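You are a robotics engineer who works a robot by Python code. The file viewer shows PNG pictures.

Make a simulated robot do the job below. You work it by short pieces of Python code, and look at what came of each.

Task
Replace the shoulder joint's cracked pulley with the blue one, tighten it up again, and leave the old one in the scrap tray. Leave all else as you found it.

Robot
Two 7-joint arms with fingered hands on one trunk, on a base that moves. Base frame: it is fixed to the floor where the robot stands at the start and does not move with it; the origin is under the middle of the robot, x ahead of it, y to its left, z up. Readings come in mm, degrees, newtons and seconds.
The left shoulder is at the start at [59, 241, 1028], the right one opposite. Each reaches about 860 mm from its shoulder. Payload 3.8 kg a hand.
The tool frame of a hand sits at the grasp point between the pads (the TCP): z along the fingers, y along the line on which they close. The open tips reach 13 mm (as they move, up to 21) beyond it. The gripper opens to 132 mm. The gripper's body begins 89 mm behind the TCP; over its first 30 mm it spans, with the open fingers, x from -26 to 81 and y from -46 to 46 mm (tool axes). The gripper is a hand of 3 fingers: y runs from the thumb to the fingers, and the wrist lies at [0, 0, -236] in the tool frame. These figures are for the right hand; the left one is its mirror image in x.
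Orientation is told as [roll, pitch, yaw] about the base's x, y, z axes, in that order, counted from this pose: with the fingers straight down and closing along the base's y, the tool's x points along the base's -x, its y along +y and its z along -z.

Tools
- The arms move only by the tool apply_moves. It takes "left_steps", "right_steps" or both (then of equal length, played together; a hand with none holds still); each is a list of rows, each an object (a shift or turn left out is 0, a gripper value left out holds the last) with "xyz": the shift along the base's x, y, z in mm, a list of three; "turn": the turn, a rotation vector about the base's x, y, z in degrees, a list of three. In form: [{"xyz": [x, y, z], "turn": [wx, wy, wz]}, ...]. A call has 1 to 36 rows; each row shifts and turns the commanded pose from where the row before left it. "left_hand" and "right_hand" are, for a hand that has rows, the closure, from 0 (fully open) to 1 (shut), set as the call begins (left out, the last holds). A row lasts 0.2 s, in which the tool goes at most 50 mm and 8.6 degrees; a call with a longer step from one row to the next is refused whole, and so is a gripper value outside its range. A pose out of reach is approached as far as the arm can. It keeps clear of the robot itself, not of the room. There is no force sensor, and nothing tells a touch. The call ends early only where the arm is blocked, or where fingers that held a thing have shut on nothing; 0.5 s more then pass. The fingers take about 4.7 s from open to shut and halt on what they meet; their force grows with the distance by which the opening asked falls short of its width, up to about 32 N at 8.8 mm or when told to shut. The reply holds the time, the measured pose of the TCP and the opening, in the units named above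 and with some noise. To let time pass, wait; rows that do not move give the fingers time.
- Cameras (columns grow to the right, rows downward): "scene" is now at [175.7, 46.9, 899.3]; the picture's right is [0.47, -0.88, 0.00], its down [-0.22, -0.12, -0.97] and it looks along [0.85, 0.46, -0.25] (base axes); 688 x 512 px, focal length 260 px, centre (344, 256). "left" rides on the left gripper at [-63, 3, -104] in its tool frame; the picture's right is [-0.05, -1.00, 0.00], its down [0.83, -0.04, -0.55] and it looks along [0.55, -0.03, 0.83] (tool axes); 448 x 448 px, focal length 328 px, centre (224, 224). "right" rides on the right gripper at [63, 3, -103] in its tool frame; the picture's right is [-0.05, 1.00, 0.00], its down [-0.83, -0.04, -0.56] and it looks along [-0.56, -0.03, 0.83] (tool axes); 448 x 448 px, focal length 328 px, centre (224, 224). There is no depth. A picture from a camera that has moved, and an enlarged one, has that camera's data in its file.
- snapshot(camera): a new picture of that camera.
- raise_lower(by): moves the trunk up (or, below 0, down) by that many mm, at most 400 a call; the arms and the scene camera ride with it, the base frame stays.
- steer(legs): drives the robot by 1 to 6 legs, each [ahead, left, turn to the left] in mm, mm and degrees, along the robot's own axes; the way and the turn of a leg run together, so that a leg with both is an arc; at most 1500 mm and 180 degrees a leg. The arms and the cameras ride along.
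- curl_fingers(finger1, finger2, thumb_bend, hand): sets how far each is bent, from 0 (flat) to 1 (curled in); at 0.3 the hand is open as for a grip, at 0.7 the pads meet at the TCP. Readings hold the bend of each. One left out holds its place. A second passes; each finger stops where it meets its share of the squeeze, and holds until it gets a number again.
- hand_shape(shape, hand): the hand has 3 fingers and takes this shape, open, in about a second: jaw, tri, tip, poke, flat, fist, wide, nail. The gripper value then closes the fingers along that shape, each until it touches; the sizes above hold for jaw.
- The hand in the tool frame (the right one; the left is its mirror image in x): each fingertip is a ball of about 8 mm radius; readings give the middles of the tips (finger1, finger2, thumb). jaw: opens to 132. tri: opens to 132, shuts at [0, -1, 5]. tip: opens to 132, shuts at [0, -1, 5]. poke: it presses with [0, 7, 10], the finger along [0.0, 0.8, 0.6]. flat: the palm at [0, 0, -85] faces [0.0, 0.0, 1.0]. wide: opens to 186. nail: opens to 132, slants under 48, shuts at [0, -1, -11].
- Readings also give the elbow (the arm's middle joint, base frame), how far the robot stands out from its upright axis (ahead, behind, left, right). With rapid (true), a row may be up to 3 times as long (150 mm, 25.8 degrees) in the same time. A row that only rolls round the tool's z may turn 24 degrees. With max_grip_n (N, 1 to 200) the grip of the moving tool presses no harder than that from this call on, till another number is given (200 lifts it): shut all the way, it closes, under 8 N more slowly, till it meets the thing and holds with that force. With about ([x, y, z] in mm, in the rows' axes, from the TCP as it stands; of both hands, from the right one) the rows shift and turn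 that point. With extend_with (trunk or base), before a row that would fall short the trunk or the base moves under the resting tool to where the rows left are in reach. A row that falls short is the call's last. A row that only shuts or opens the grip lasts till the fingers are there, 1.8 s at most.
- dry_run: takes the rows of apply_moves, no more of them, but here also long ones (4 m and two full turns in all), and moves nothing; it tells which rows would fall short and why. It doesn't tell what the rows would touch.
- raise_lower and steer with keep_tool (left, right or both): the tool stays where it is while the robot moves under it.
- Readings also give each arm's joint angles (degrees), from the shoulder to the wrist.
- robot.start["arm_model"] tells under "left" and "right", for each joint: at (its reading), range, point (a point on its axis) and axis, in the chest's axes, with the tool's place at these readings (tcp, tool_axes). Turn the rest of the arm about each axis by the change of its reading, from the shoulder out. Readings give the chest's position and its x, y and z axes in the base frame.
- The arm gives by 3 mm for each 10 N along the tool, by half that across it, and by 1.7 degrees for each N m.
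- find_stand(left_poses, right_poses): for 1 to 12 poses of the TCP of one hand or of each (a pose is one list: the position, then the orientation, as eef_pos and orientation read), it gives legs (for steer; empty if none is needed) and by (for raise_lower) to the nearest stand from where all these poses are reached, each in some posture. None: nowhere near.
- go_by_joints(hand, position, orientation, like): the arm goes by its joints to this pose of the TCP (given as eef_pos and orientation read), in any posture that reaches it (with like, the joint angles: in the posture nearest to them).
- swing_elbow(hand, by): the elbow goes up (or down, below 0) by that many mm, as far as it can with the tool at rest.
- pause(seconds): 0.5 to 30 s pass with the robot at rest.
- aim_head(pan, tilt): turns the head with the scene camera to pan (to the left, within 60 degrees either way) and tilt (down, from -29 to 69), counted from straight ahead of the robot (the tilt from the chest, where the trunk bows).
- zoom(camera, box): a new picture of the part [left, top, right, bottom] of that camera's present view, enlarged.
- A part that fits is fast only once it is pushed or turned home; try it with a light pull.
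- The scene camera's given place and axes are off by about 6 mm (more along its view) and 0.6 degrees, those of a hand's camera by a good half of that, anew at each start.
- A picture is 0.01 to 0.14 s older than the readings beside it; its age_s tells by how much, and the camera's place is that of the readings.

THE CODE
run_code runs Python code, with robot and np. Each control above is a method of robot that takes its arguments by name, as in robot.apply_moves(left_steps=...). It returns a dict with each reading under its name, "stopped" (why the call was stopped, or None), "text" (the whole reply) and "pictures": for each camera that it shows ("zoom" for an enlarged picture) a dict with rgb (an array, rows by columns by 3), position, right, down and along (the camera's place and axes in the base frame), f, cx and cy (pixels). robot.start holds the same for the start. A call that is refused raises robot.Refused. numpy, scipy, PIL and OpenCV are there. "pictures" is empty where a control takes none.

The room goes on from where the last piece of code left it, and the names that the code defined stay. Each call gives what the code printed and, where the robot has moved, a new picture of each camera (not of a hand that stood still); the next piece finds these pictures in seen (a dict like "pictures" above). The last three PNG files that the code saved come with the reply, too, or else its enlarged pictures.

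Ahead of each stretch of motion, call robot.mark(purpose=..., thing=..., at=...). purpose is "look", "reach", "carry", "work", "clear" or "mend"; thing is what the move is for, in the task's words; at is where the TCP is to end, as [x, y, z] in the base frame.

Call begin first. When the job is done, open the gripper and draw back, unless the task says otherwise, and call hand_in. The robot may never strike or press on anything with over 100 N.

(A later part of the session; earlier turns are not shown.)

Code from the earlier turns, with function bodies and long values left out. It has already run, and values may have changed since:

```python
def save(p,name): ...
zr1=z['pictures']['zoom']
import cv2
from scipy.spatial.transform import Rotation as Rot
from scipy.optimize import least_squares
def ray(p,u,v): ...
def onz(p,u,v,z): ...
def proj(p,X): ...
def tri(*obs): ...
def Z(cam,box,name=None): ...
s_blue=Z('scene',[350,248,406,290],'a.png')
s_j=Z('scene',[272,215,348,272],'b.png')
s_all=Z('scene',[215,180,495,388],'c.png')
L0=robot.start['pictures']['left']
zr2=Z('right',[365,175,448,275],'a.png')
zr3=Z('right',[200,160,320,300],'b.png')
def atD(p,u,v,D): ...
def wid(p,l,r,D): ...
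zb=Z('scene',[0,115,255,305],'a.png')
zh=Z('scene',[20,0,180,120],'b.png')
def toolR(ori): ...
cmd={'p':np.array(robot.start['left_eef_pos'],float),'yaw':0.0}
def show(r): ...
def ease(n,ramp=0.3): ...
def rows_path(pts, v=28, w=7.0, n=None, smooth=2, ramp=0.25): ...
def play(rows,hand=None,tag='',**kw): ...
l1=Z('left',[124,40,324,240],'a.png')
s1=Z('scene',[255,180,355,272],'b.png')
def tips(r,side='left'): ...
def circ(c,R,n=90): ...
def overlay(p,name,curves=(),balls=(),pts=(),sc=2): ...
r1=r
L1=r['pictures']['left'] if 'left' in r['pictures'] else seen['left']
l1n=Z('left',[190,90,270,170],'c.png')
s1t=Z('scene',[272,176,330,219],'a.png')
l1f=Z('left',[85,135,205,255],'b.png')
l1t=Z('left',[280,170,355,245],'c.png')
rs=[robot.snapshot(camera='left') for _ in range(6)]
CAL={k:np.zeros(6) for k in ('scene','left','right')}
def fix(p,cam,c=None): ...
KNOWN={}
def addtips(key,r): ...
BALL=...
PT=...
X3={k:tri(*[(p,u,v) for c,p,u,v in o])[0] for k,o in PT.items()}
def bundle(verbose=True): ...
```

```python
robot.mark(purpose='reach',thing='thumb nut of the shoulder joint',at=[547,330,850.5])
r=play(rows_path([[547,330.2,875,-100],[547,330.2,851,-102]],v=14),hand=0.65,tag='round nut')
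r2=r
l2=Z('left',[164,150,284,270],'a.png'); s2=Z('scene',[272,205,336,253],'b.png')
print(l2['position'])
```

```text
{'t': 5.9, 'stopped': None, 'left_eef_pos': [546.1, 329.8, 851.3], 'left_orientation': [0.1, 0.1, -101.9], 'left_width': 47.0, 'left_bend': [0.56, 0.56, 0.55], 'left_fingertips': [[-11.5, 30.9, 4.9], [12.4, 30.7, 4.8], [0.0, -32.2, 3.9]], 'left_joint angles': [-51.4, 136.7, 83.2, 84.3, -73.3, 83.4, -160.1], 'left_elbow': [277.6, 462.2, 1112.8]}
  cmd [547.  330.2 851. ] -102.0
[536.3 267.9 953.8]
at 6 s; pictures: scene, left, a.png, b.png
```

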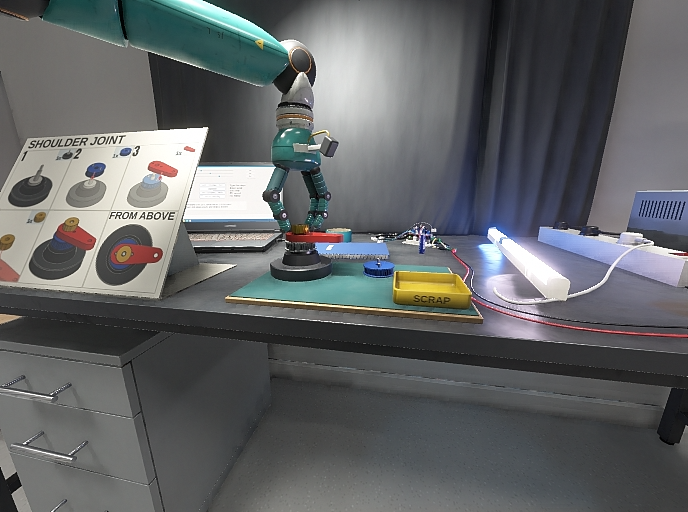

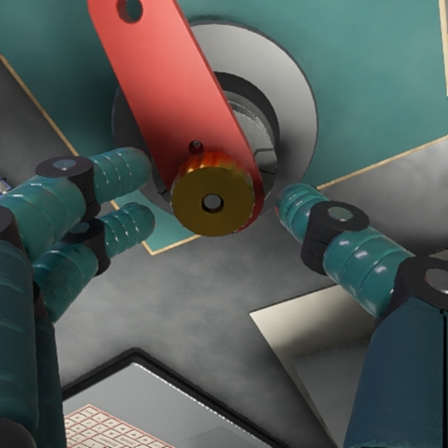

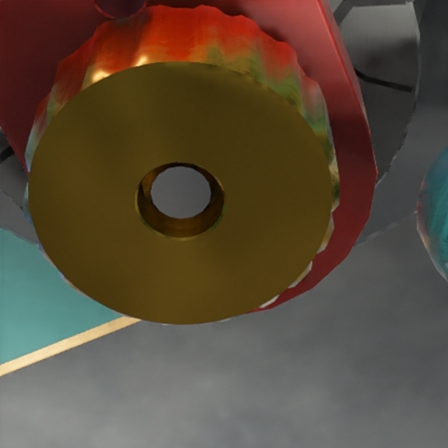

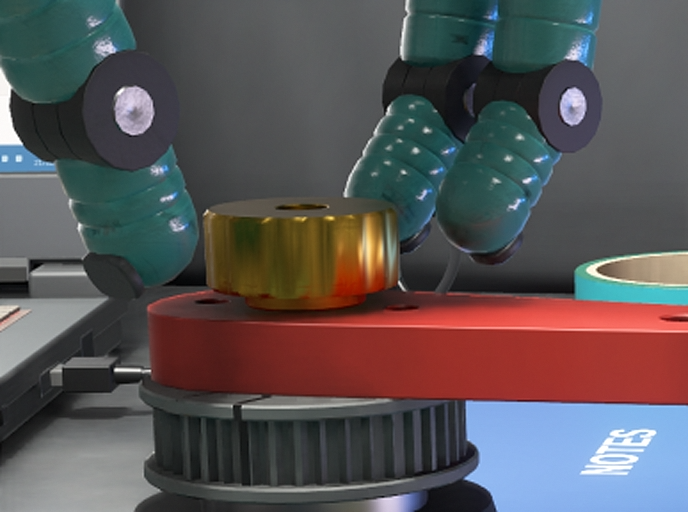

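```python
L2=r2['pictures']['left']
l2b=Z('left',[75,0,275,200],'c.png')
addtips('b',r2)
PT['nut'].append(('left',l2,180,201))
PT['lhole'].append(('left',L2,130,9.5))
PT['lpin'].append(('left',L2,196,147.5))
PT['foot'].append(('left',L2,249.5,313))
BALL+=[('scene',s2,'b0',[(437,212),(443,233),(457,248),(478,254)]),('scene',s2,'b2',[(198,236),(194,257),(183,274),(165,285)])]
bundle()
overlay(fix(s2,'scene'),'a.png',balls=tips(r2),curves=[circ(X3['nut'],15)])
overlay(fix(L2,'left'),'b.png',balls=tips(r2),curves=[circ(X3['nut'],15)])
```

```text
Traceback (most recent call last):
  File "code14", line 2, in <module>
    L2=r2['pictures']['left']
       ~~~~~~~~~~~~~~^^^^^^^^
KeyError: 'left'
at 6 s; pictures: none, as the robot has not moved
```

```python
L2=seen['left']
l2b=Z('left',[75,0,275,200],'c.png')
addtips('b',r2)
PT['nut'].append(('left',l2,180,201))
PT['lhole'].append(('left',L2,130,9.5))
PT['lpin'].append(('left',L2,196,147.5))
PT['foot'].append(('left',L2,249.5,313))
BALL+=[('scene',s2,'b0',[(437,212),(443,233),(457,248),(478,254)]),('scene',s2,'b2',[(198,236),(194,257),(183,274),(165,285)])]
bundle()
overlay(fix(s2,'scene'),'a.png',balls=tips(r2),curves=[circ(X3['nut'],15)])
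overlay(fix(L2,'left'),'b.png',balls=tips(r2),curves=[circ(X3['nut'],15)])
```

```text
scene [ 0.38 -3.29 -0.23  0.6   0.4   0.44] +- [1.33 1.89 1.05 0.22 0.17 0.14]
left [ 3.49  1.33 -1.69 -0.09  0.18  0.47] +- [0.57 0.47 0.63 0.14 0.19 0.16]
right [ 0.95 -0.54 -3.6   0.02  0.07 -0.01] +- [1.56 1.49 1.78 0.2  0.18 0.21]
R 8.110938629588597 cost 25.28034409441462
nut [546.69 330.   849.05] +- [0.34 0.34 0.47]
pinN [586.95 194.78 785.32] +- [1.23 0.7  0.83]
pinF [617.77 208.35 785.32] +- [1.32 0.72 0.79]
bhole [603.07 201.77 777.25] +- [1.3  0.72 0.83]
nr [497.05  33.41 759.49] +- [1.87 0.83 1.82]
fr [704.78  94.71 760.04] +- [2.65 1.   1.54]
nl [403.07 357.74 759.05] +- [0.47 0.58 0.74]
lhole [561.34 265.67 832.86] +- [0.46 0.42 0.53]
lpin [550.61 313.15 833.08] +- [0.36 0.35 0.49]
foot [545.71 503.18 753.1 ] +- [0.88 1.36 1.21]
[('prior left', array([ 1.59,  0.61, -0.44, -0.37,  0.71,  1.89])), ('tip a0', array([-0.06,  2.3 ,  0.04])), ('nut left', array([ 2.34, -0.49])), ('nut left', array([-2.3 ,  0.66]))]
at 6 s; pictures: c.png, a.png, b.png
```

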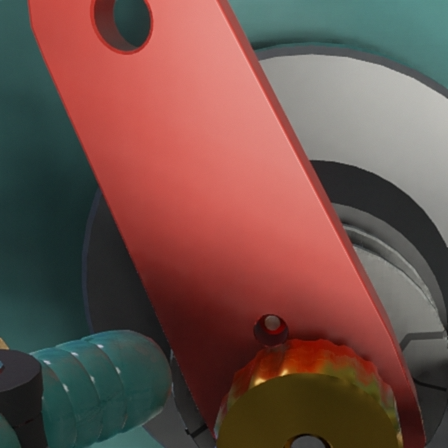

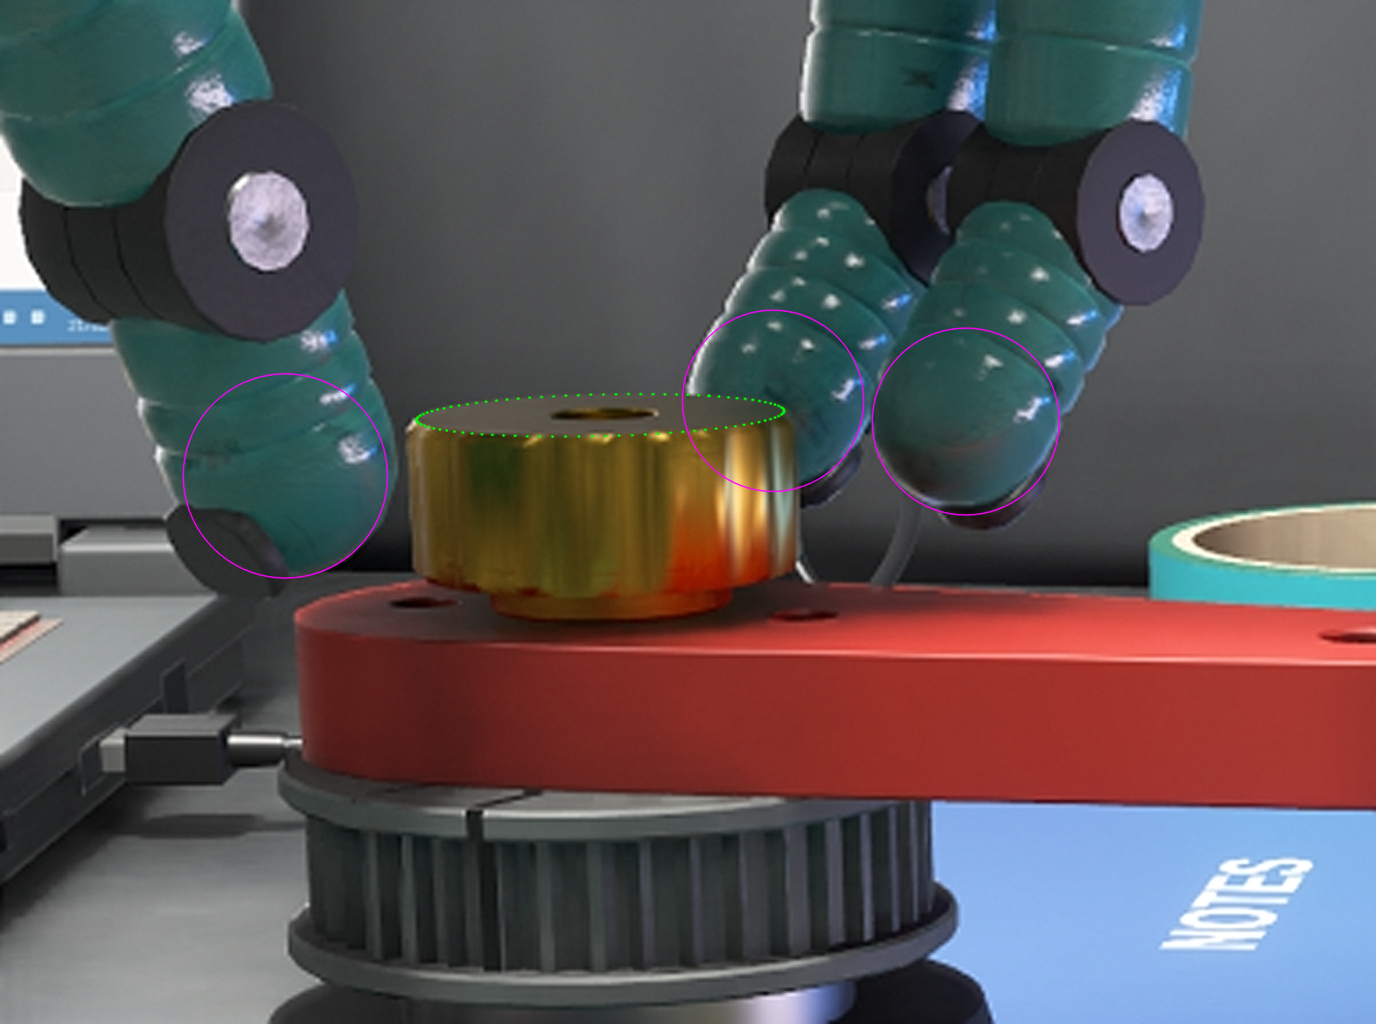

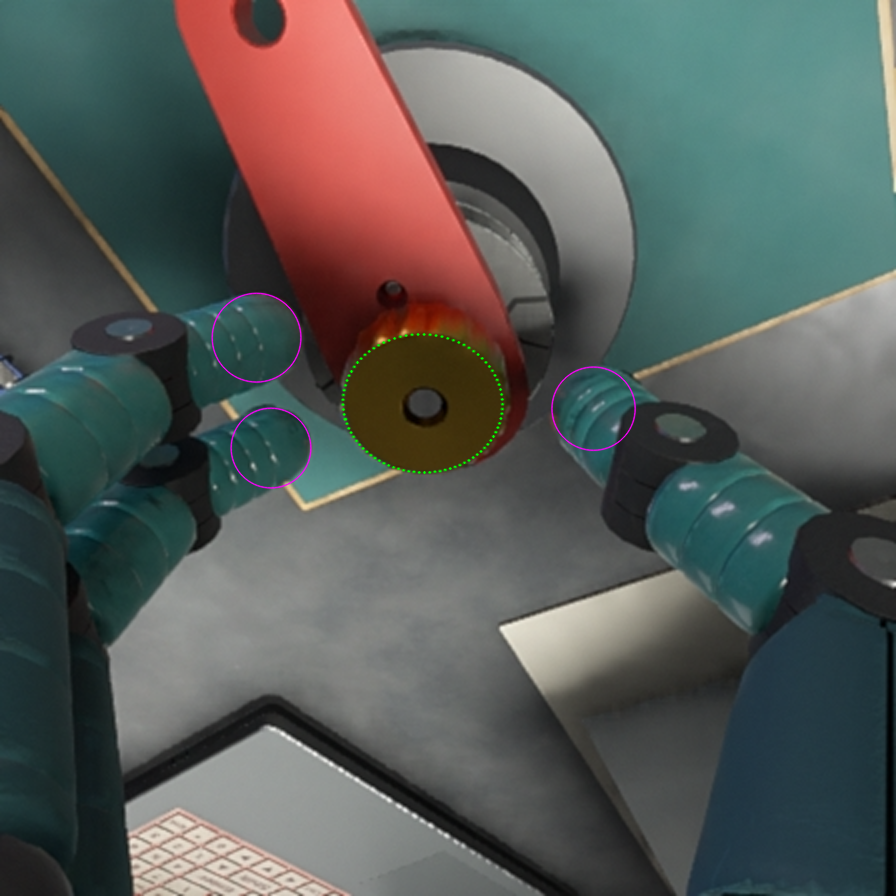

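```python
r=play([{'xyz':[0,0,-1.5]},{},{},{}],hand=0.86,tag='grip nut')
r3=r
l3=Z('left',[134,120,294,280],'a.png'); s3=Z('scene',[266,205,356,285],'b.png')
print(l3['position'])
def tipcentre(r):
    P=np.array(r['left_fingertips'])[:,:2];A=2*(P[1:]-P[0]);b=(P[1:]**2).sum(1)-(P[0]**2).sum();c=np.linalg.solve(A,b);return c,np.linalg.norm(P[0]-c)
print(tipcentre(r));print(r['text'])
```

```text
{'t': 7.2, 'stopped': None, 'left_eef_pos': [547.1, 331.0, 850.3], 'left_orientation': [0.1, 0.2, -101.8], 'left_width': 25.7, 'left_bend': [0.64, 0.64, 0.62], 'left_fingertips': [[-12.1, 18.4, 4.3], [12.0, 19.9, 4.6], [0.5, -20.2, 3.1]], 'left_joint angles': [-51.5, 136.7, 83.1, 84.5, -73.3, 83.1, -159.8], 'left_elbow': [278.3, 463.2, 1114.7]}
  cmd [547.  330.2 849.5] -102.0
[535.8 267.4 951.3]
(array([1.06, 1.34]), np.float64(21.546052956818375))
t: 7.2
left_eef_pos: [547.1, 331.0, 850.3]
left_orientation: [0.1, 0.2, -101.8]
left_width: 25.7
left_shape: jaw
left_bend: [0.64, 0.64, 0.62]
left_fingertips: [[-12.1, 18.4, 4.3], [12.0, 19.9, 4.6], [0.5, -20.2, 3.1]]
left_joint angles: [-51.5, 136.7, 83.1, 84.5, -73.3, 83.1, -159.8]
left_elbow: [278.3, 463.2, 1114.7]
right_eef_pos: [365.9, 59.9, 1047.4]
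right_orientation: [0.1, 0.0, -0.2]
right_width: 132.0
right_shape: jaw
right_bend: [0.3, 0.3, 0.3]
right_fingertips: [[12.5, 73.7, 4.6], [-12.0, 74.7, 5.1], [-0.3, -74.7, 4.3]]
right_joint angles: [138.3, 30.5, -52.1, 93.7, 112.3, -113.7, 12.8]
right_elbow: [401.0, -205.9, 1150.0]
left joints allow a turn about the tool's z of: [10.0, -340.0]
trunk travel left (down, up): [-325.0, 157.0]
robot x, y, heading: [-1.0, -1.3, 0.0]
stands out: [608.0, 284.0, 538.0, 297.0]
chest position: [50.5, 0.3, 1026.1]
chest axes: [[0.8577, 0.0, -0.5141], [0.0, 1.0, 0.0], [0.5141, 0.0, 0.8577]]
head pan, tilt: [28.3, 14.2]
at 7 s; pictures: scene, left, a.png, b.png
```

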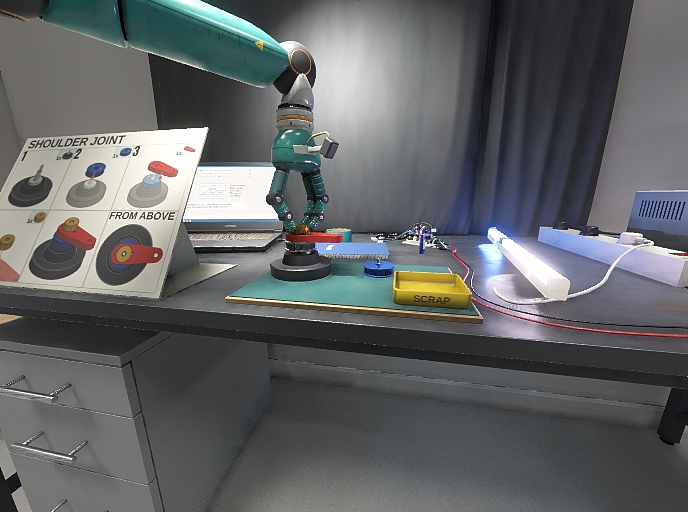

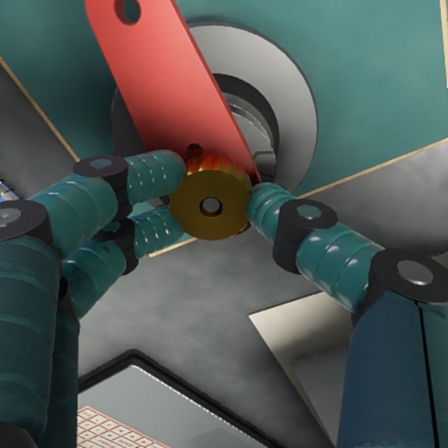

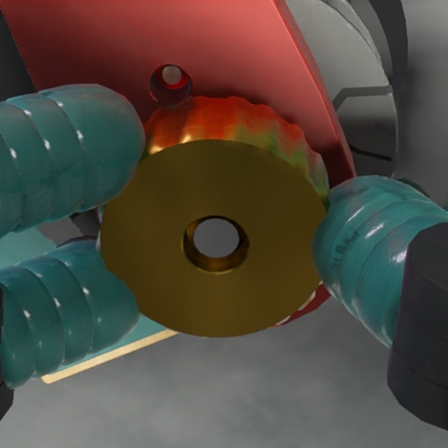

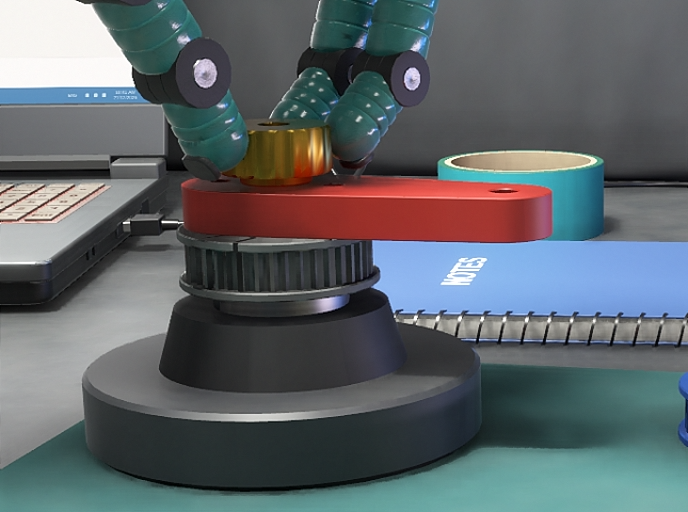

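```python
robot.mark(purpose='work',thing='thumb nut: unscrew',at=[547,330,850])
r=play([{'turn':[0,0,a]} for a in (5,8,9,8)],tag='loosen')
l4=Z('left',[134,120,294,280],'a.png'); s4=Z('scene',[266,205,356,285],'b.png')
print(l4['position'],tipcentre(r))
```

```text
{'t': 8.4, 'stopped': None, 'left_eef_pos': [548.1, 329.6, 849.5], 'left_orientation': [0.2, -0.2, -72.5], 'left_width': 25.6, 'left_bend': [0.64, 0.64, 0.62], 'left_fingertips': [[-12.1, 17.3, 4.4], [12.0, 19.9, 4.6], [0.5, -20.2, 3.1]], 'left_joint angles': [-48.8, 136.8, 79.3, 84.5, -71.7, 81.6, -131.1], 'left_elbow': [281.7, 462.8, 1118.7]}
  cmd [547.  330.2 849.5] -72.0
[567.8 270.1 952.7] (array([1.84, 1.12]), np.float64(21.357628080729317))
at 8 s; pictures: scene, left, a.png, b.png
```

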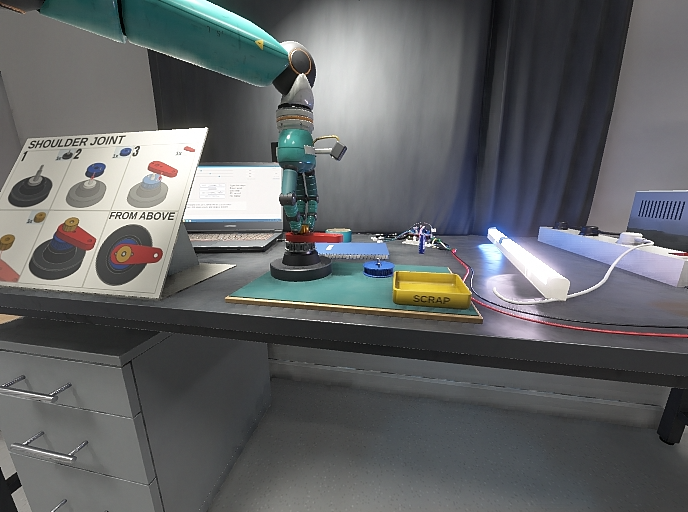

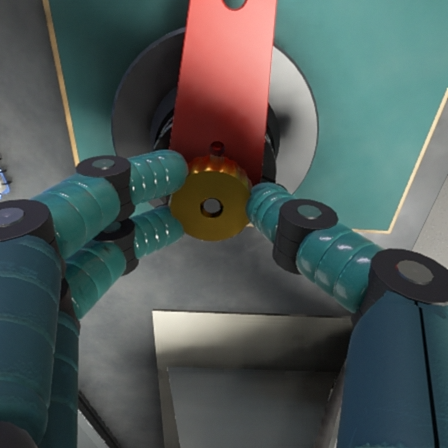

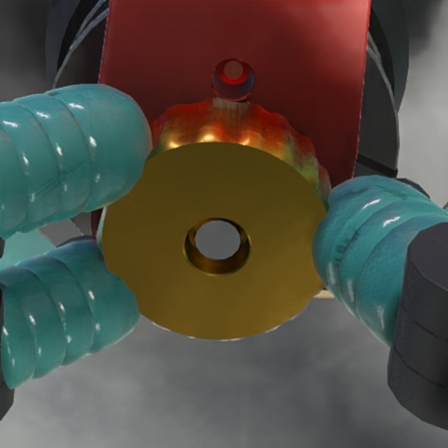

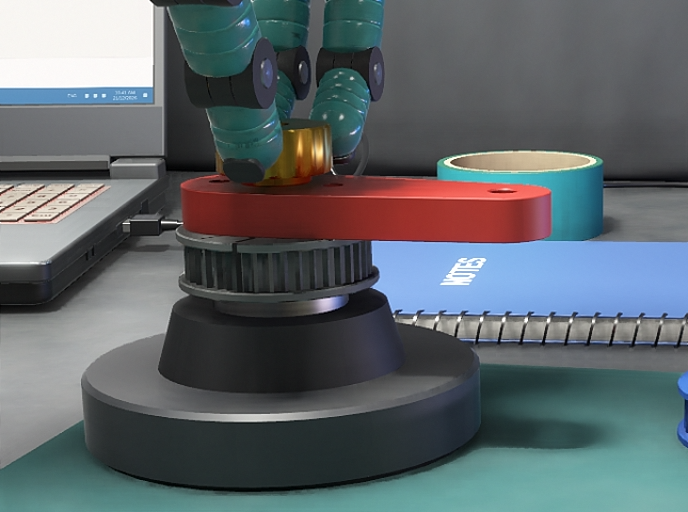

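```python
def roll(a,w=20):
    n=max(2,int(np.ceil(abs(a)/w))+1);v=np.ones(n);v[0]=v[-1]=.5;v*=a/v.sum()
    return [{'turn':[0,0,float(x)]} for x in v]
r4=r;L4=seen['left']
r=play(roll(174),tag='unscrew');r5=r
l5=Z('left',[134,120,294,280],'a.png'); s5=Z('scene',[266,205,356,285],'b.png')
print(l5['position'],tipcentre(r));print(r["left joints allow a turn about the tool's z of"])
```

```text
{'t': 10.7, 'stopped': None, 'left_eef_pos': [547.5, 332.0, 849.6], 'left_orientation': [0.0, 0.1, 102.1], 'left_width': 25.2, 'left_bend': [0.64, 0.64, 0.62], 'left_fingertips': [[-12.1, 17.3, 4.4], [12.0, 19.9, 4.6], [0.5, -20.2, 3.1]], 'left_joint angles': [-40.1, 138.1, 66.7, 84.1, -66.2, 77.6, 41.4], 'left_elbow': [276.6, 451.5, 1139.6]}
  cmd [547.  330.2 849.5] 102.0
[531.5 392.9 952.7] (array([1.84, 1.12]), np.float64(21.357628080729317))
[210.0, -140.0]
at 11 s; pictures: scene, left, a.png, b.png
```

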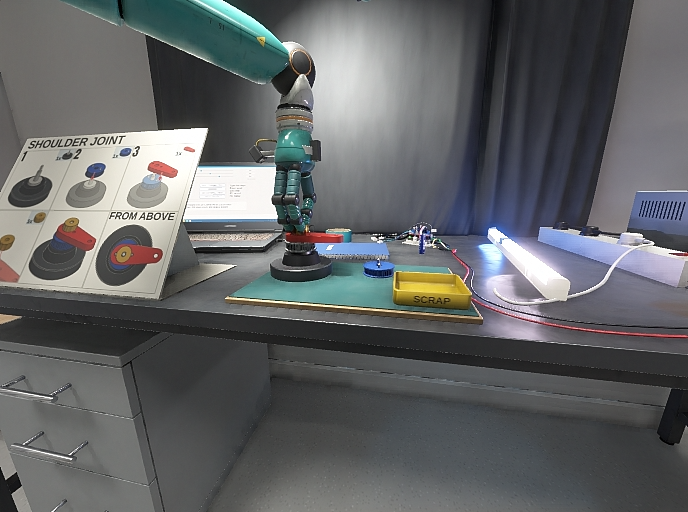

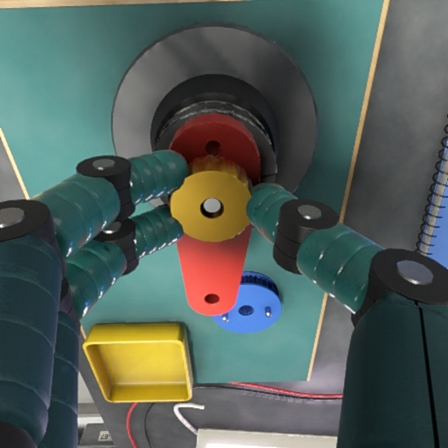

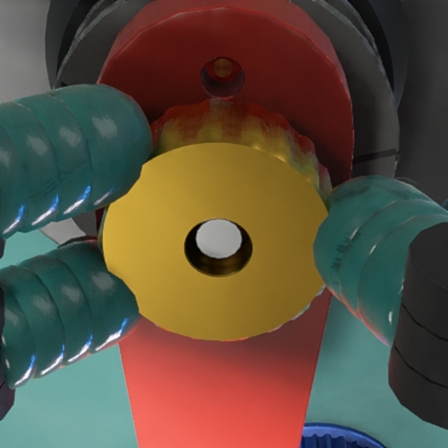

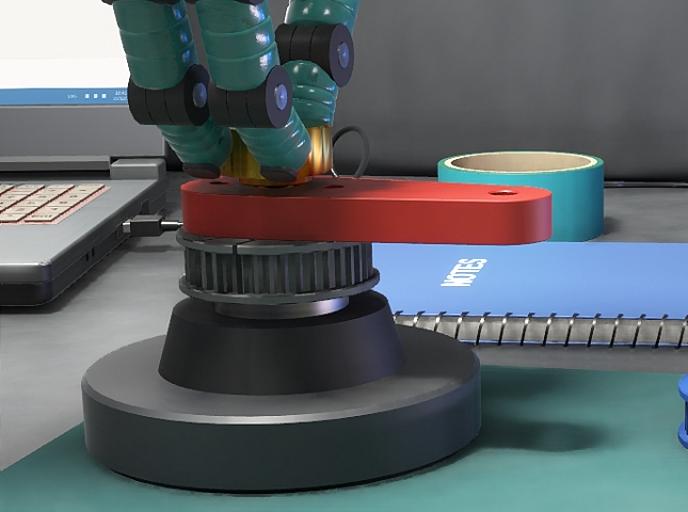

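```python
L5=seen['left']
for s in (s_j,s1,s2,s3,s4,s5): print(s['position'],np.array(s['along'])*100,np.array(s['right'])*100)
def shift(a,b,box):
    x0,y0,x1,y1=box;A=cv2.cvtColor(np.asarray(a['rgb']).astype(np.uint8),cv2.COLOR_RGB2GRAY).astype(np.float32);B=cv2.cvtColor(np.asarray(b['rgb']).astype(np.uint8),cv2.COLOR_RGB2GRAY).astype(np.float32)
    W=np.array([[1,0,x0],[0,1,y0]],np.float32)
    try: cc,W=cv2.findTransformECC(A[y0:y1,x0:x1].copy(),B,W,cv2.MOTION_TRANSLATION,(3,200,1e-6),None,5)
    except Exception as e: return None
    return np.array([W[0,2]-x0,W[1,2]-y0,cc])
for nm,b in dict(base=(60,340,500,500),link=(440,175,570,255),pulley=(170,240,390,320),note=(400,250,680,350),lap=(10,200,160,310)).items(): print(nm,shift(s3,s4,b),shift(s3,s5,b))
l5b=Z('left',[185,255,290,360],'a.png');l5c=Z('left',[70,195,323,448],'b.png')
```

```text
[175.7  46.9 899.3] [ 85.39  45.9  -24.54] [ 47.34 -88.08   0.  ]
[175.8  46.9 899.3] [ 85.39  45.89 -24.54] [ 47.34 -88.08   0.  ]
[175.7  46.9 899.3] [ 85.39  45.9  -24.54] [ 47.34 -88.08   0.  ]
[175.7  46.9 899.3] [ 85.39  45.9  -24.53] [ 47.34 -88.08   0.  ]
[175.7  46.7 899.3] [ 85.4   45.89 -24.52] [ 47.34 -88.09  -0.02]
[176.1  47.1 900. ] [ 85.38  45.9  -24.57] [ 47.35 -88.08   0.  ]
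base [-0.34  0.36  0.98] [-0.16  2.52  0.99]
link [-1.12  0.32  0.99] [-0.3   2.3   0.99]
pulley [-0.8   0.8   0.91] [-0.43  2.61  0.93]
note [-0.69  0.26  1.  ] [-0.04  1.4   0.99]
lap [-0.51  0.46  1.  ] [-0.27  1.2   1.  ]
at 11 s; pictures: a.png, b.png
```

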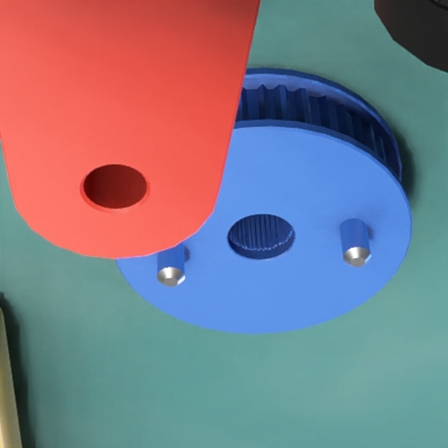

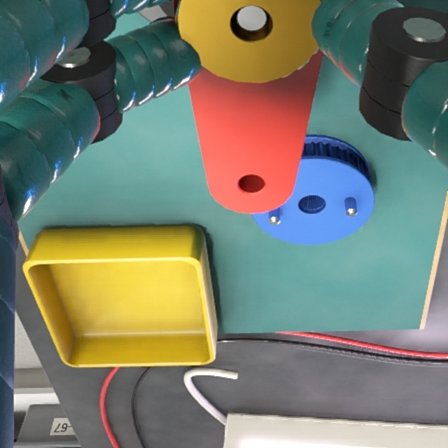

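```python
PT['pinN'].append(('left',l5b,171.5,279));PT['pinF'].append(('left',l5b,357.5,259));PT['bhole'].append(('left',l5b,261.5,237.5))
PT['lhole'].append(('left',l5b,115,188.5));PT['fr'].append(('left',l5c,424,329));PT['nr'].append(('left',l5c,18,234)) if False else None
PT['lpin'].append(('left',l4,234.5,80));PT['foot'].append(('left',L4,152,311))
PT['lpin2']=[('left',l5,223,77),('scene',s_j,178,163.5)]
PT['fl']=[('left',l1f,284,283),('left',L2,152,255),('left',L4,81,230)][:2]
bundle()
r=play(roll(123),tag='unscrew');r6=r
l6=Z('left',[134,120,294,280],'a.png'); s6=Z('scene',[272,205,336,253],'b.png')
print(l6['position'],tipcentre(r));print(r["left joints allow a turn about the tool's z of"])
```

```text
scene [ 0.15 -2.76 -0.59  0.65  0.44  0.48] +- [1.32 1.59 1.   0.19 0.16 0.1 ]
left [ 2.76  1.91 -1.38  0.03  0.21  0.54] +- [0.45 0.34 0.55 0.09 0.17 0.14]
right [ 1.03 -0.56 -3.93 -0.12  0.04 -0.08] +- [1.54 1.47 1.64 0.17 0.18 0.18]
R 8.034303705771636 cost 31.0499906175385
nut [547.34 330.29 848.99] +- [0.2  0.23 0.46]
pinN [588.8  195.32 784.45] +- [0.5  0.46 0.5 ]
pinF [619.91 208.93 784.55] +- [0.5  0.47 0.5 ]
bhole [604.47 202.01 776.85] +- [0.51 0.47 0.51]
nr [498.81  33.08 758.24] +- [1.44 0.74 1.36]
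fr [708.09  94.75 758.98] +- [1.12 0.87 0.8 ]
nl [403.26 358.06 758.79] +- [0.41 0.54 0.7 ]
lhole [562.18 265.96 832.72] +- [0.24 0.3  0.43]
lpin [551.06 313.25 832.99] +- [0.19 0.22 0.46]
foot [546.29 503.34 752.91] +- [0.73 1.24 1.01]
lpin2 [543.41 347.38 832.68] +- [0.19 0.23 0.47]
fl [614.19 422.21 754.38] +- [1.31 2.48 4.  ]
[('prior left', array([ 1.25,  0.87, -0.36,  0.13,  0.86,  2.17])), ('tip a0', array([0.92, 2.78, 0.08])), ('tip a2', array([ 2.43,  0.55, -1.5 ])), ('ball lefta2', array([ 0.7 ,  1.71, -0.63, -0.76, -0.29,  0.29,  0.66])), ('nut left', array([ 2.04, -0.36])), ('nut left', array([-1.94,  0.54]))]
{'t': 12.7, 'stopped': None, 'left_eef_pos': [545.9, 331.2, 850.2], 'left_orientation': [-0.1, -0.3, -134.8], 'left_width': 25.5, 'left_bend': [0.65, 0.64, 0.62], 'left_fingertips': [[-12.1, 17.3, 4.4], [12.0, 19.9, 4.6], [0.5, -20.2, 3.1]], 'left_joint angles': [-32.3, 140.3, 55.1, 84.3, -60.5, 73.9, 162.5], 'left_elbow': [277.8, 438.8, 1158.0]}
  cmd [547.  330.2 849.5] 225.0
[504.7 283.8 952.8] (array([1.84, 1.12]), np.float64(21.357628080729317))
[340.0, -10.0]
at 13 s; pictures: scene, left, a.png, b.png
```

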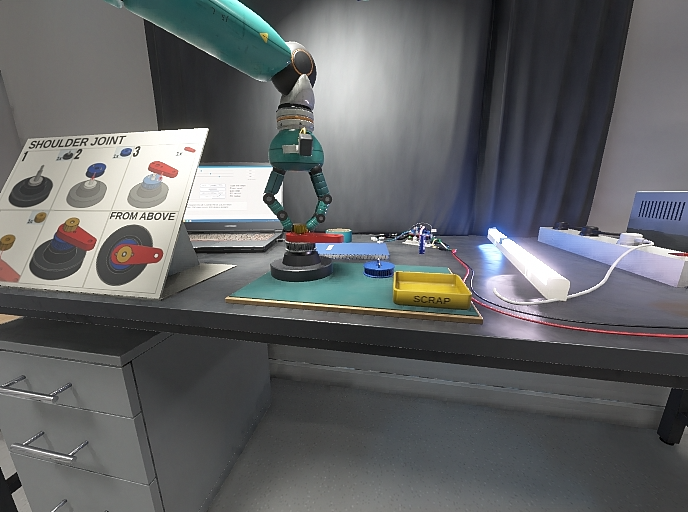

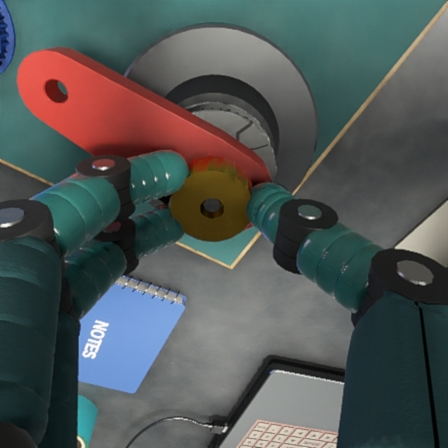

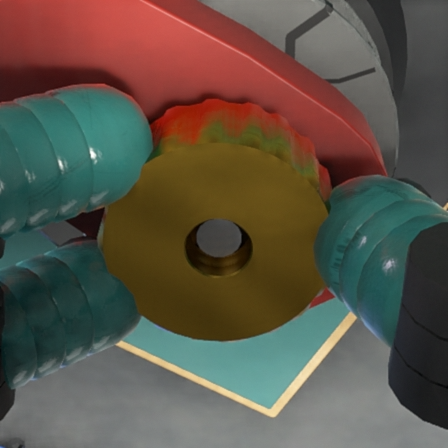

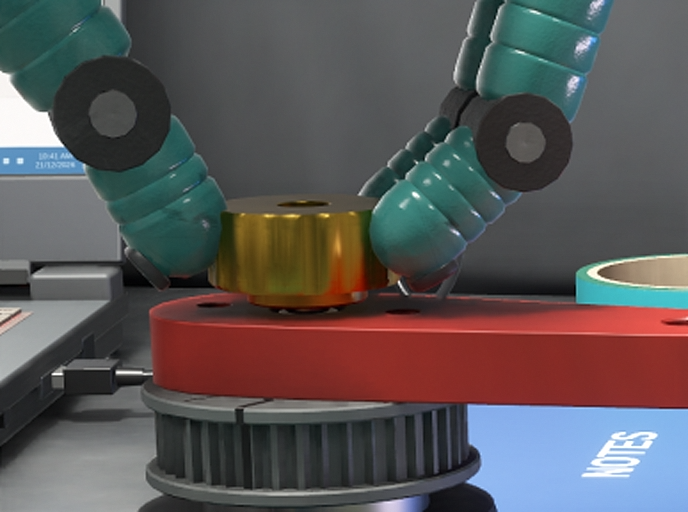

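```python
L6=seen['left']
def back(a,dz=0.,c=0.69):
    return play([{},{'xyz':[0,0,dz]}]+roll(a,23),hand=c,tag='wind back')
def stroke(a,dz,c=0.85):
    s=np.sign(a)*8.
    n=int(np.ceil((abs(a)-16)/22));rows=[{},{},{},{'turn':[0,0,s],'xyz':[0,0,dz/2]}]+[{'turn':[0,0,(a-2*s)/n]}]*n+[{'turn':[0,0,s],'xyz':[0,0,dz/2]}]
    return play(rows,hand=c,tag='stroke')
r=back(-327,dz=0.8)
s7a=Z('scene',[272,205,336,253],'c.png')
r=stroke(327,3.0)
l7=Z('left',[134,120,294,280],'a.png'); s7=Z('scene',[272,205,336,253],'b.png')
print(l7['position'],s7['position'],tipcentre(r))
```

```text
{'t': 17.5, 'stopped': None, 'left_eef_pos': [546.4, 331.6, 850.0], 'left_orientation': [0.2, -0.1, -102.5], 'left_width': 42.2, 'left_bend': [0.58, 0.58, 0.57], 'left_fingertips': [[-11.9, 27.8, 5.2], [11.8, 28.2, 5.8], [0.4, -29.0, 3.0]], 'left_joint angles': [-49.5, 136.7, 80.3, 84.4, -72.1, 82.1, -161.0], 'left_elbow': [279.0, 461.2, 1118.6]}
  cmd [547.  330.2 850.3] -102.0
{'t': 22.5, 'stopped': None, 'left_eef_pos': [547.1, 330.5, 852.5], 'left_orientation': [0.0, 0.1, -135.0], 'left_width': 25.9, 'left_bend': [0.64, 0.64, 0.62], 'left_fingertips': [[-12.3, 18.2, 3.9], [11.6, 18.5, 4.0], [0.3, -19.4, 2.9]], 'left_joint angles': [-32.3, 139.9, 55.8, 84.7, -61.2, 74.3, 162.8], 'left_elbow': [275.7, 440.4, 1155.7]}
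  cmd [547.  330.2 853.3] 225.0
[504.4 283.2 954. ] [175.9  47.3 899. ] (array([-0.14,  1.36]), np.float64(20.769390475615214))
at 23 s; pictures: scene, c.png, a.png, b.png
```

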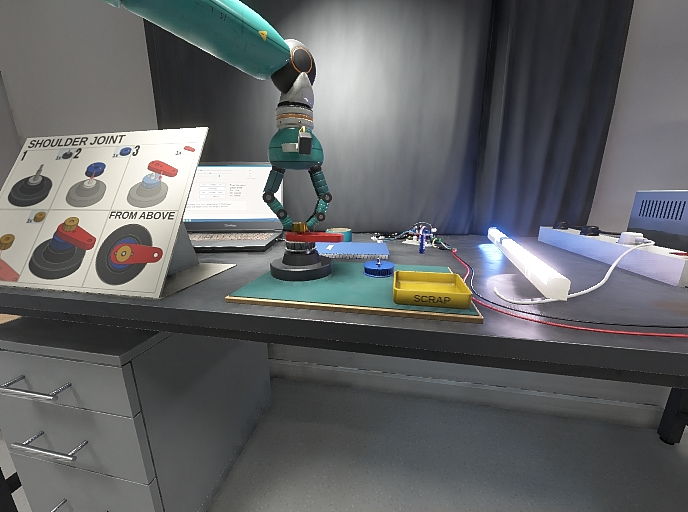

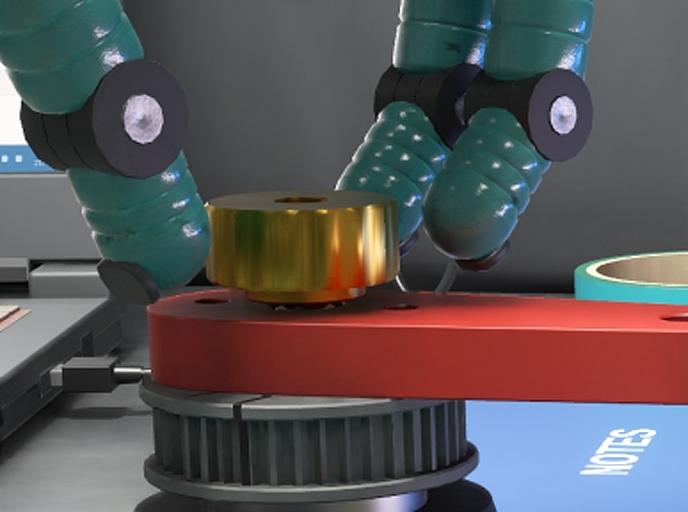

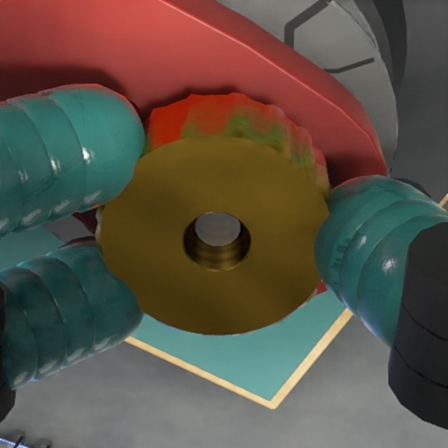

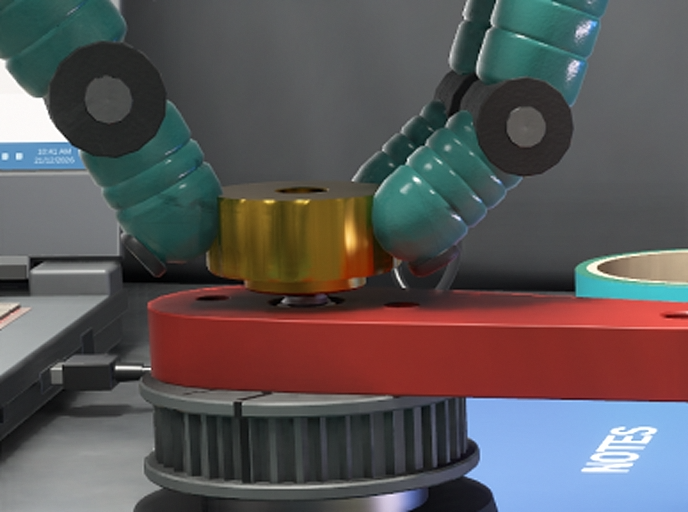

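```python
def nutz(s,v,u=303): 
    q=fix(s,'scene');return atD(q,u,v,np.linalg.norm((X3['nut']-q['position'])[:2]))[2]
print([round(nutz(s,v),2) for s,v in ((s2,207),(s6,203.5),(s7a,199.5),(s7,189.5))])
r=back(-327,dz=-1.5)
r=stroke(327,2.8)
l8=Z('left',[134,120,294,280],'a.png'); s8=Z('scene',[272,205,336,253],'b.png')
print(l8['position'],s8['position'],tipcentre(r))
```

```text
[np.float64(849.0), np.float64(850.26), np.float64(850.18), np.float64(851.47)]
{'t': 27.4, 'stopped': None, 'left_eef_pos': [547.1, 330.0, 852.4], 'left_orientation': [0.0, -0.3, -102.2], 'left_width': 42.2, 'left_bend': [0.58, 0.58, 0.57], 'left_fingertips': [[-12.3, 28.5, 4.4], [12.3, 28.1, 4.7], [-0.5, -29.8, 4.0]], 'left_joint angles': [-50.2, 136.8, 81.5, 83.9, -72.2, 82.9, -161.0], 'left_elbow': [279.3, 462.4, 1118.6]}
  cmd [547.  330.2 851.8] -102.0
{'t': 32.7, 'stopped': None, 'left_eef_pos': [546.3, 330.8, 853.0], 'left_orientation': [-0.3, -0.1, -135.1], 'left_width': 25.3, 'left_bend': [0.64, 0.64, 0.62], 'left_fingertips': [[-12.2, 18.3, 4.4], [12.1, 18.6, 3.6], [-0.4, -19.3, 2.9]], 'left_joint angles': [-31.9, 140.2, 55.3, 84.3, -60.6, 74.6, 162.3], 'left_elbow': [278.5, 441.3, 1156.3]}
  cmd [547.  330.2 854.6] 225.0
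[504.  284.7 955.8] [175.8  47.3 899.1] (array([0.16, 1.53]), np.float64(20.83450182052317))
at 33 s; pictures: scene, a.png, b.png
```

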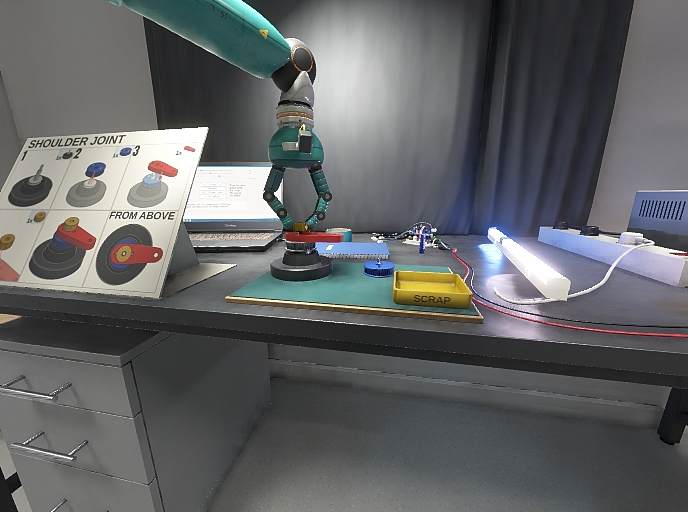

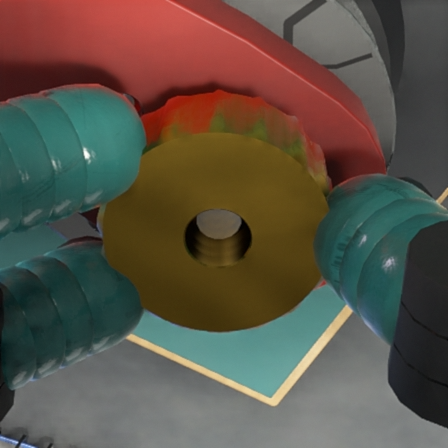

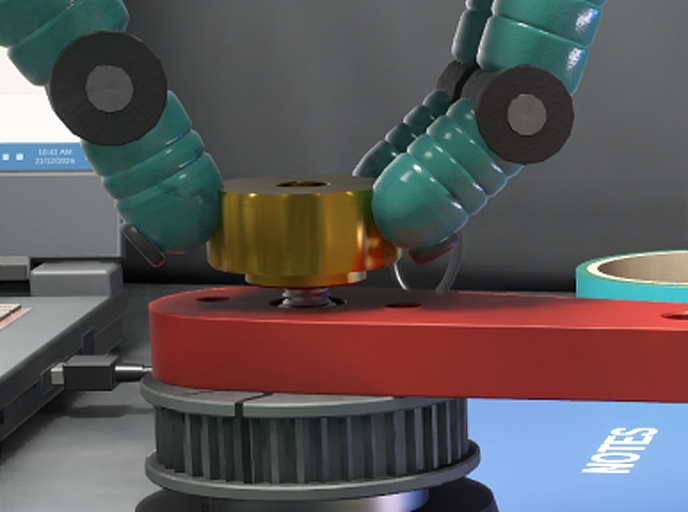

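```python
print(nutz(s8,184))
def nuttrack(s):
    a=cv2.cvtColor(np.asarray(s8['rgb']).astype(np.uint8),cv2.COLOR_RGB2BGR)[168:200,255:350];b=cv2.cvtColor(np.asarray(s['rgb']).astype(np.uint8),cv2.COLOR_RGB2BGR)[40:260,230:380]
    m=cv2.matchTemplate(b,a,cv2.TM_CCOEFF_NORMED);_,c,_,(x,y)=cv2.minMaxLoc(m)
    return round(nutz(s,184+y+40-168),2),x+230-255,round(c,2)
r=back(-327,dz=-3.0)
r=stroke(327,2.6)
l9=Z('left',[134,120,294,280],'a.png'); s9=Z('scene',[272,205,336,253],'b.png')
print(l9['position'],s9['position'],tipcentre(r),nuttrack(s9))
```

```text
852.5214398329836
{'t': 37.5, 'stopped': None, 'left_eef_pos': [546.2, 330.6, 852.0], 'left_orientation': [0.2, 0.1, -102.3], 'left_width': 41.8, 'left_bend': [0.58, 0.58, 0.57], 'left_fingertips': [[-12.2, 27.4, 5.1], [11.4, 27.8, 5.0], [0.3, -30.1, 4.9]], 'left_joint angles': [-48.5, 136.7, 79.4, 84.4, -71.8, 82.2, -160.9], 'left_elbow': [275.8, 459.9, 1119.1]}
  cmd [547.  330.2 851.6] -102.0
{'t': 42.5, 'stopped': None, 'left_eef_pos': [545.9, 331.7, 853.8], 'left_orientation': [-0.2, 0.1, -135.0], 'left_width': 25.0, 'left_bend': [0.64, 0.64, 0.63], 'left_fingertips': [[-12.6, 19.0, 5.1], [12.2, 18.6, 4.7], [0.0, -20.0, 4.0]], 'left_joint angles': [-32.9, 139.8, 56.8, 84.5, -61.6, 74.9, 162.9], 'left_elbow': [279.6, 442.9, 1150.4]}
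  cmd [547.  330.2 854.2] 225.0
[503.6 283.2 955.2] [175.7  47.1 899.3] (array([-0.48,  1.38]), np.float64(21.38540429185707)) (np.float64(853.62), -19, 0.62)
at 42 s; pictures: scene, a.png, b.png
```

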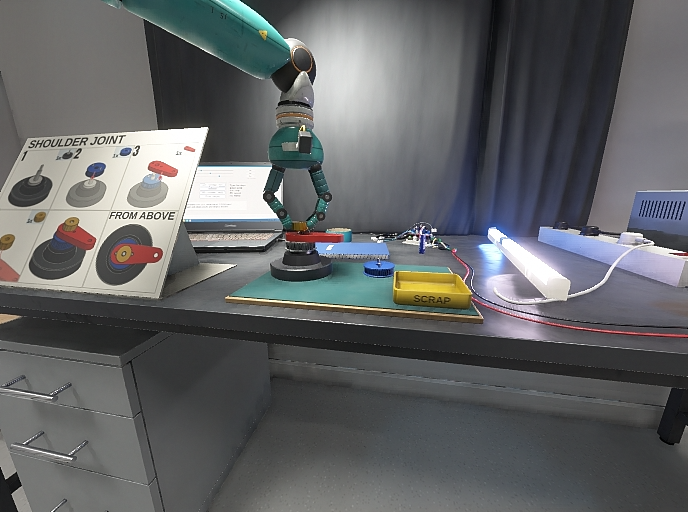

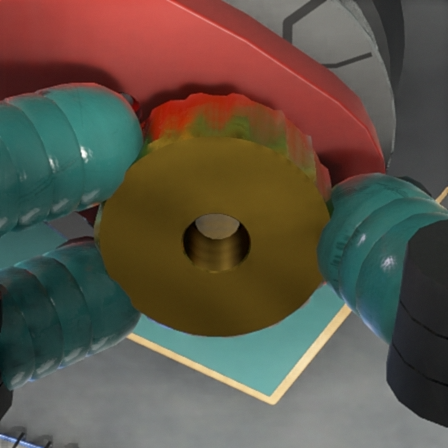

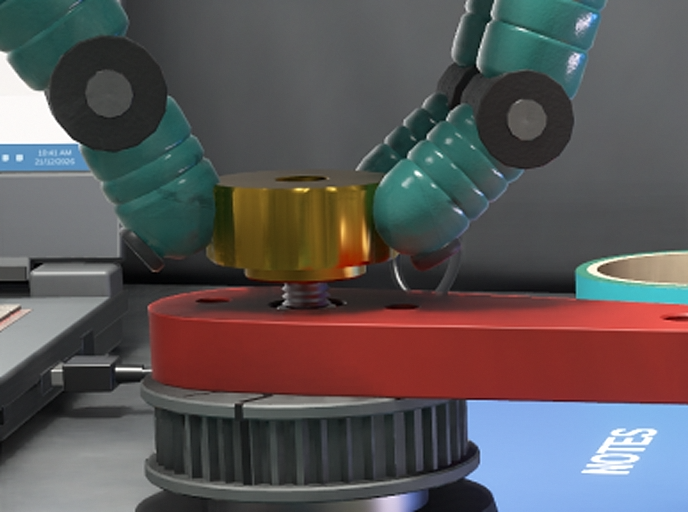

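```python
def nuttop(s):
    a=np.asarray(s['rgb']).astype(float);y=(a[...,0]-a[...,2])
    col=np.median(y[:,np.r_[248:272,335:360]],axis=1);v=np.argmax(col>28)
    return v
off=np.mean([nutz(s,nuttop(s))-z for s,z in ((s6,850.2),(s7,851.4),(s8,852.5),(s9,853.6))])
def nz(s): return round(float(nutz(s,nuttop(s))-off),2)
print([nz(s) for s in (s2,s6,s7,s8,s9)])
def show(r): print(r['t'],r['stopped'],r['left_eef_pos'],r['left_orientation'],'w',r['left_width'],'j',r['left_joint angles'],'cmd',cmd['p'],round(cmd['yaw'],1))
top=853.6;nstroke=4
def more(n):
    global top,nstroke,r,lx,sx
    for i in range(n):
        r=back(-327,dz=float(top-1.2-cmd['p'][2]))
        if r['stopped']: break
        r=stroke(327,2.8);nstroke+=1
        lx=Z('left',[134,120,294,280],'a.png'); sx=Z('scene',[272,205,336,253],'b.png')
        lag=cmd['p'][2]+102.7-lx['position'][2];t2=nz(sx);print('stroke',nstroke,'top',t2,'rise',round(t2-top,2),'lag',round(lag,2))
        d=t2-top;top=t2
        if r['stopped'] or lag<0.8 or not .7<d<1.7: break
more(3)
```

```text
[848.91, 850.09, 851.3, 852.6, 853.7]
47.3 None [546.1, 329.9, 852.3] [0.0, -0.1, -102.2] w 40.7 j [-48.7, 136.8, 79.6, 84.2, -71.6, 82.2, -161.0] cmd [547.  330.2 852.4] -102.0
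52.4 None [548.3, 331.1, 854.0] [-0.1, -0.1, -135.2] w 25.4 j [-31.8, 140.1, 55.6, 84.3, -60.7, 74.7, 162.3] cmd [547.  330.2 855.2] 225.0
stroke 5 top 856.27 rise 2.67 lag -0.5
at 52 s; pictures: scene, a.png, b.png
```

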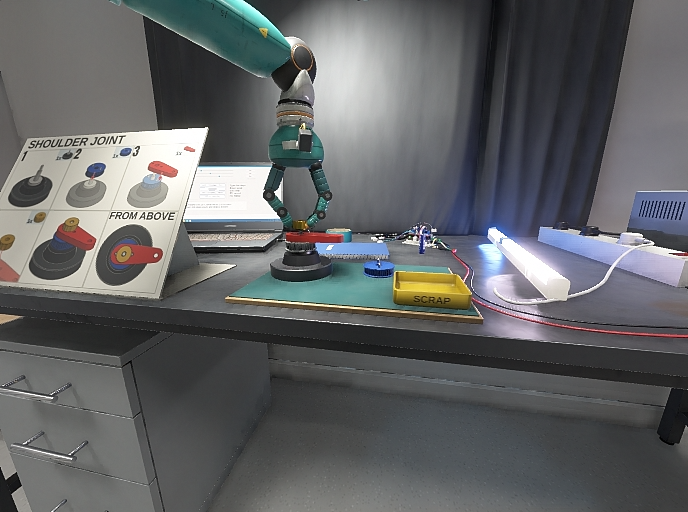

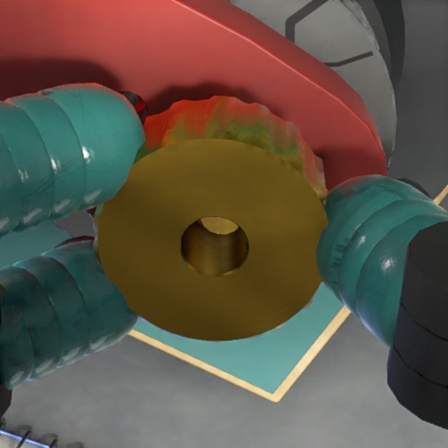

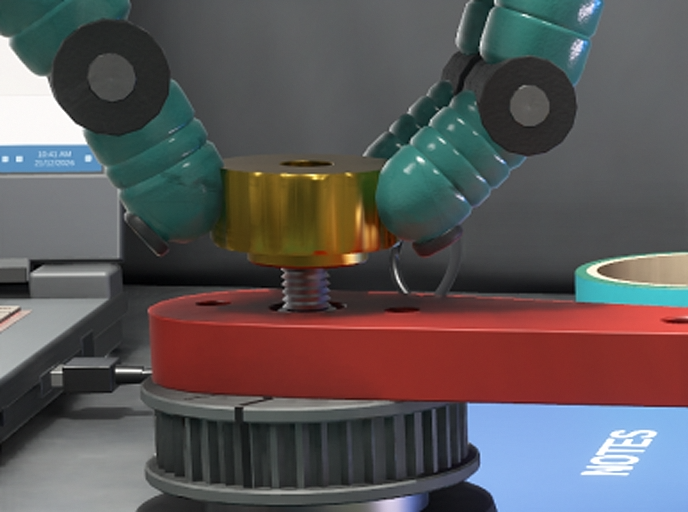

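```python
l_free,s_free=lx,sx
robot.mark(purpose='carry',thing='thumb nut',at=[545,225,775])
r=play([{'xyz':[0,0,d]} for d in (2,3,4,5,4)],tag='lift nut');r10=r
l10=Z('left',[134,120,294,280],'a.png'); s10=Z('scene',[272,200,336,248],'b.png')
print(l10['position'],tipcentre(r),r['left_fingertips'])
```

```text
53.9 None [546.9, 329.9, 873.0] [-0.1, 0.0, -135.4] w 25.4 j [-30.8, 139.5, 57.6, 83.5, -60.9, 77.9, 162.1] cmd [547.  330.2 873.2] 225.0
[504.6 283.3 976.3] (array([-0.39,  1.61]), np.float64(21.409866286156547)) [[-12.3, 19.4, 4.8], [12.1, 19.0, 3.6], [-0.3, -19.8, 2.9]]
at 54 s; pictures: scene, left, a.png, b.png
```

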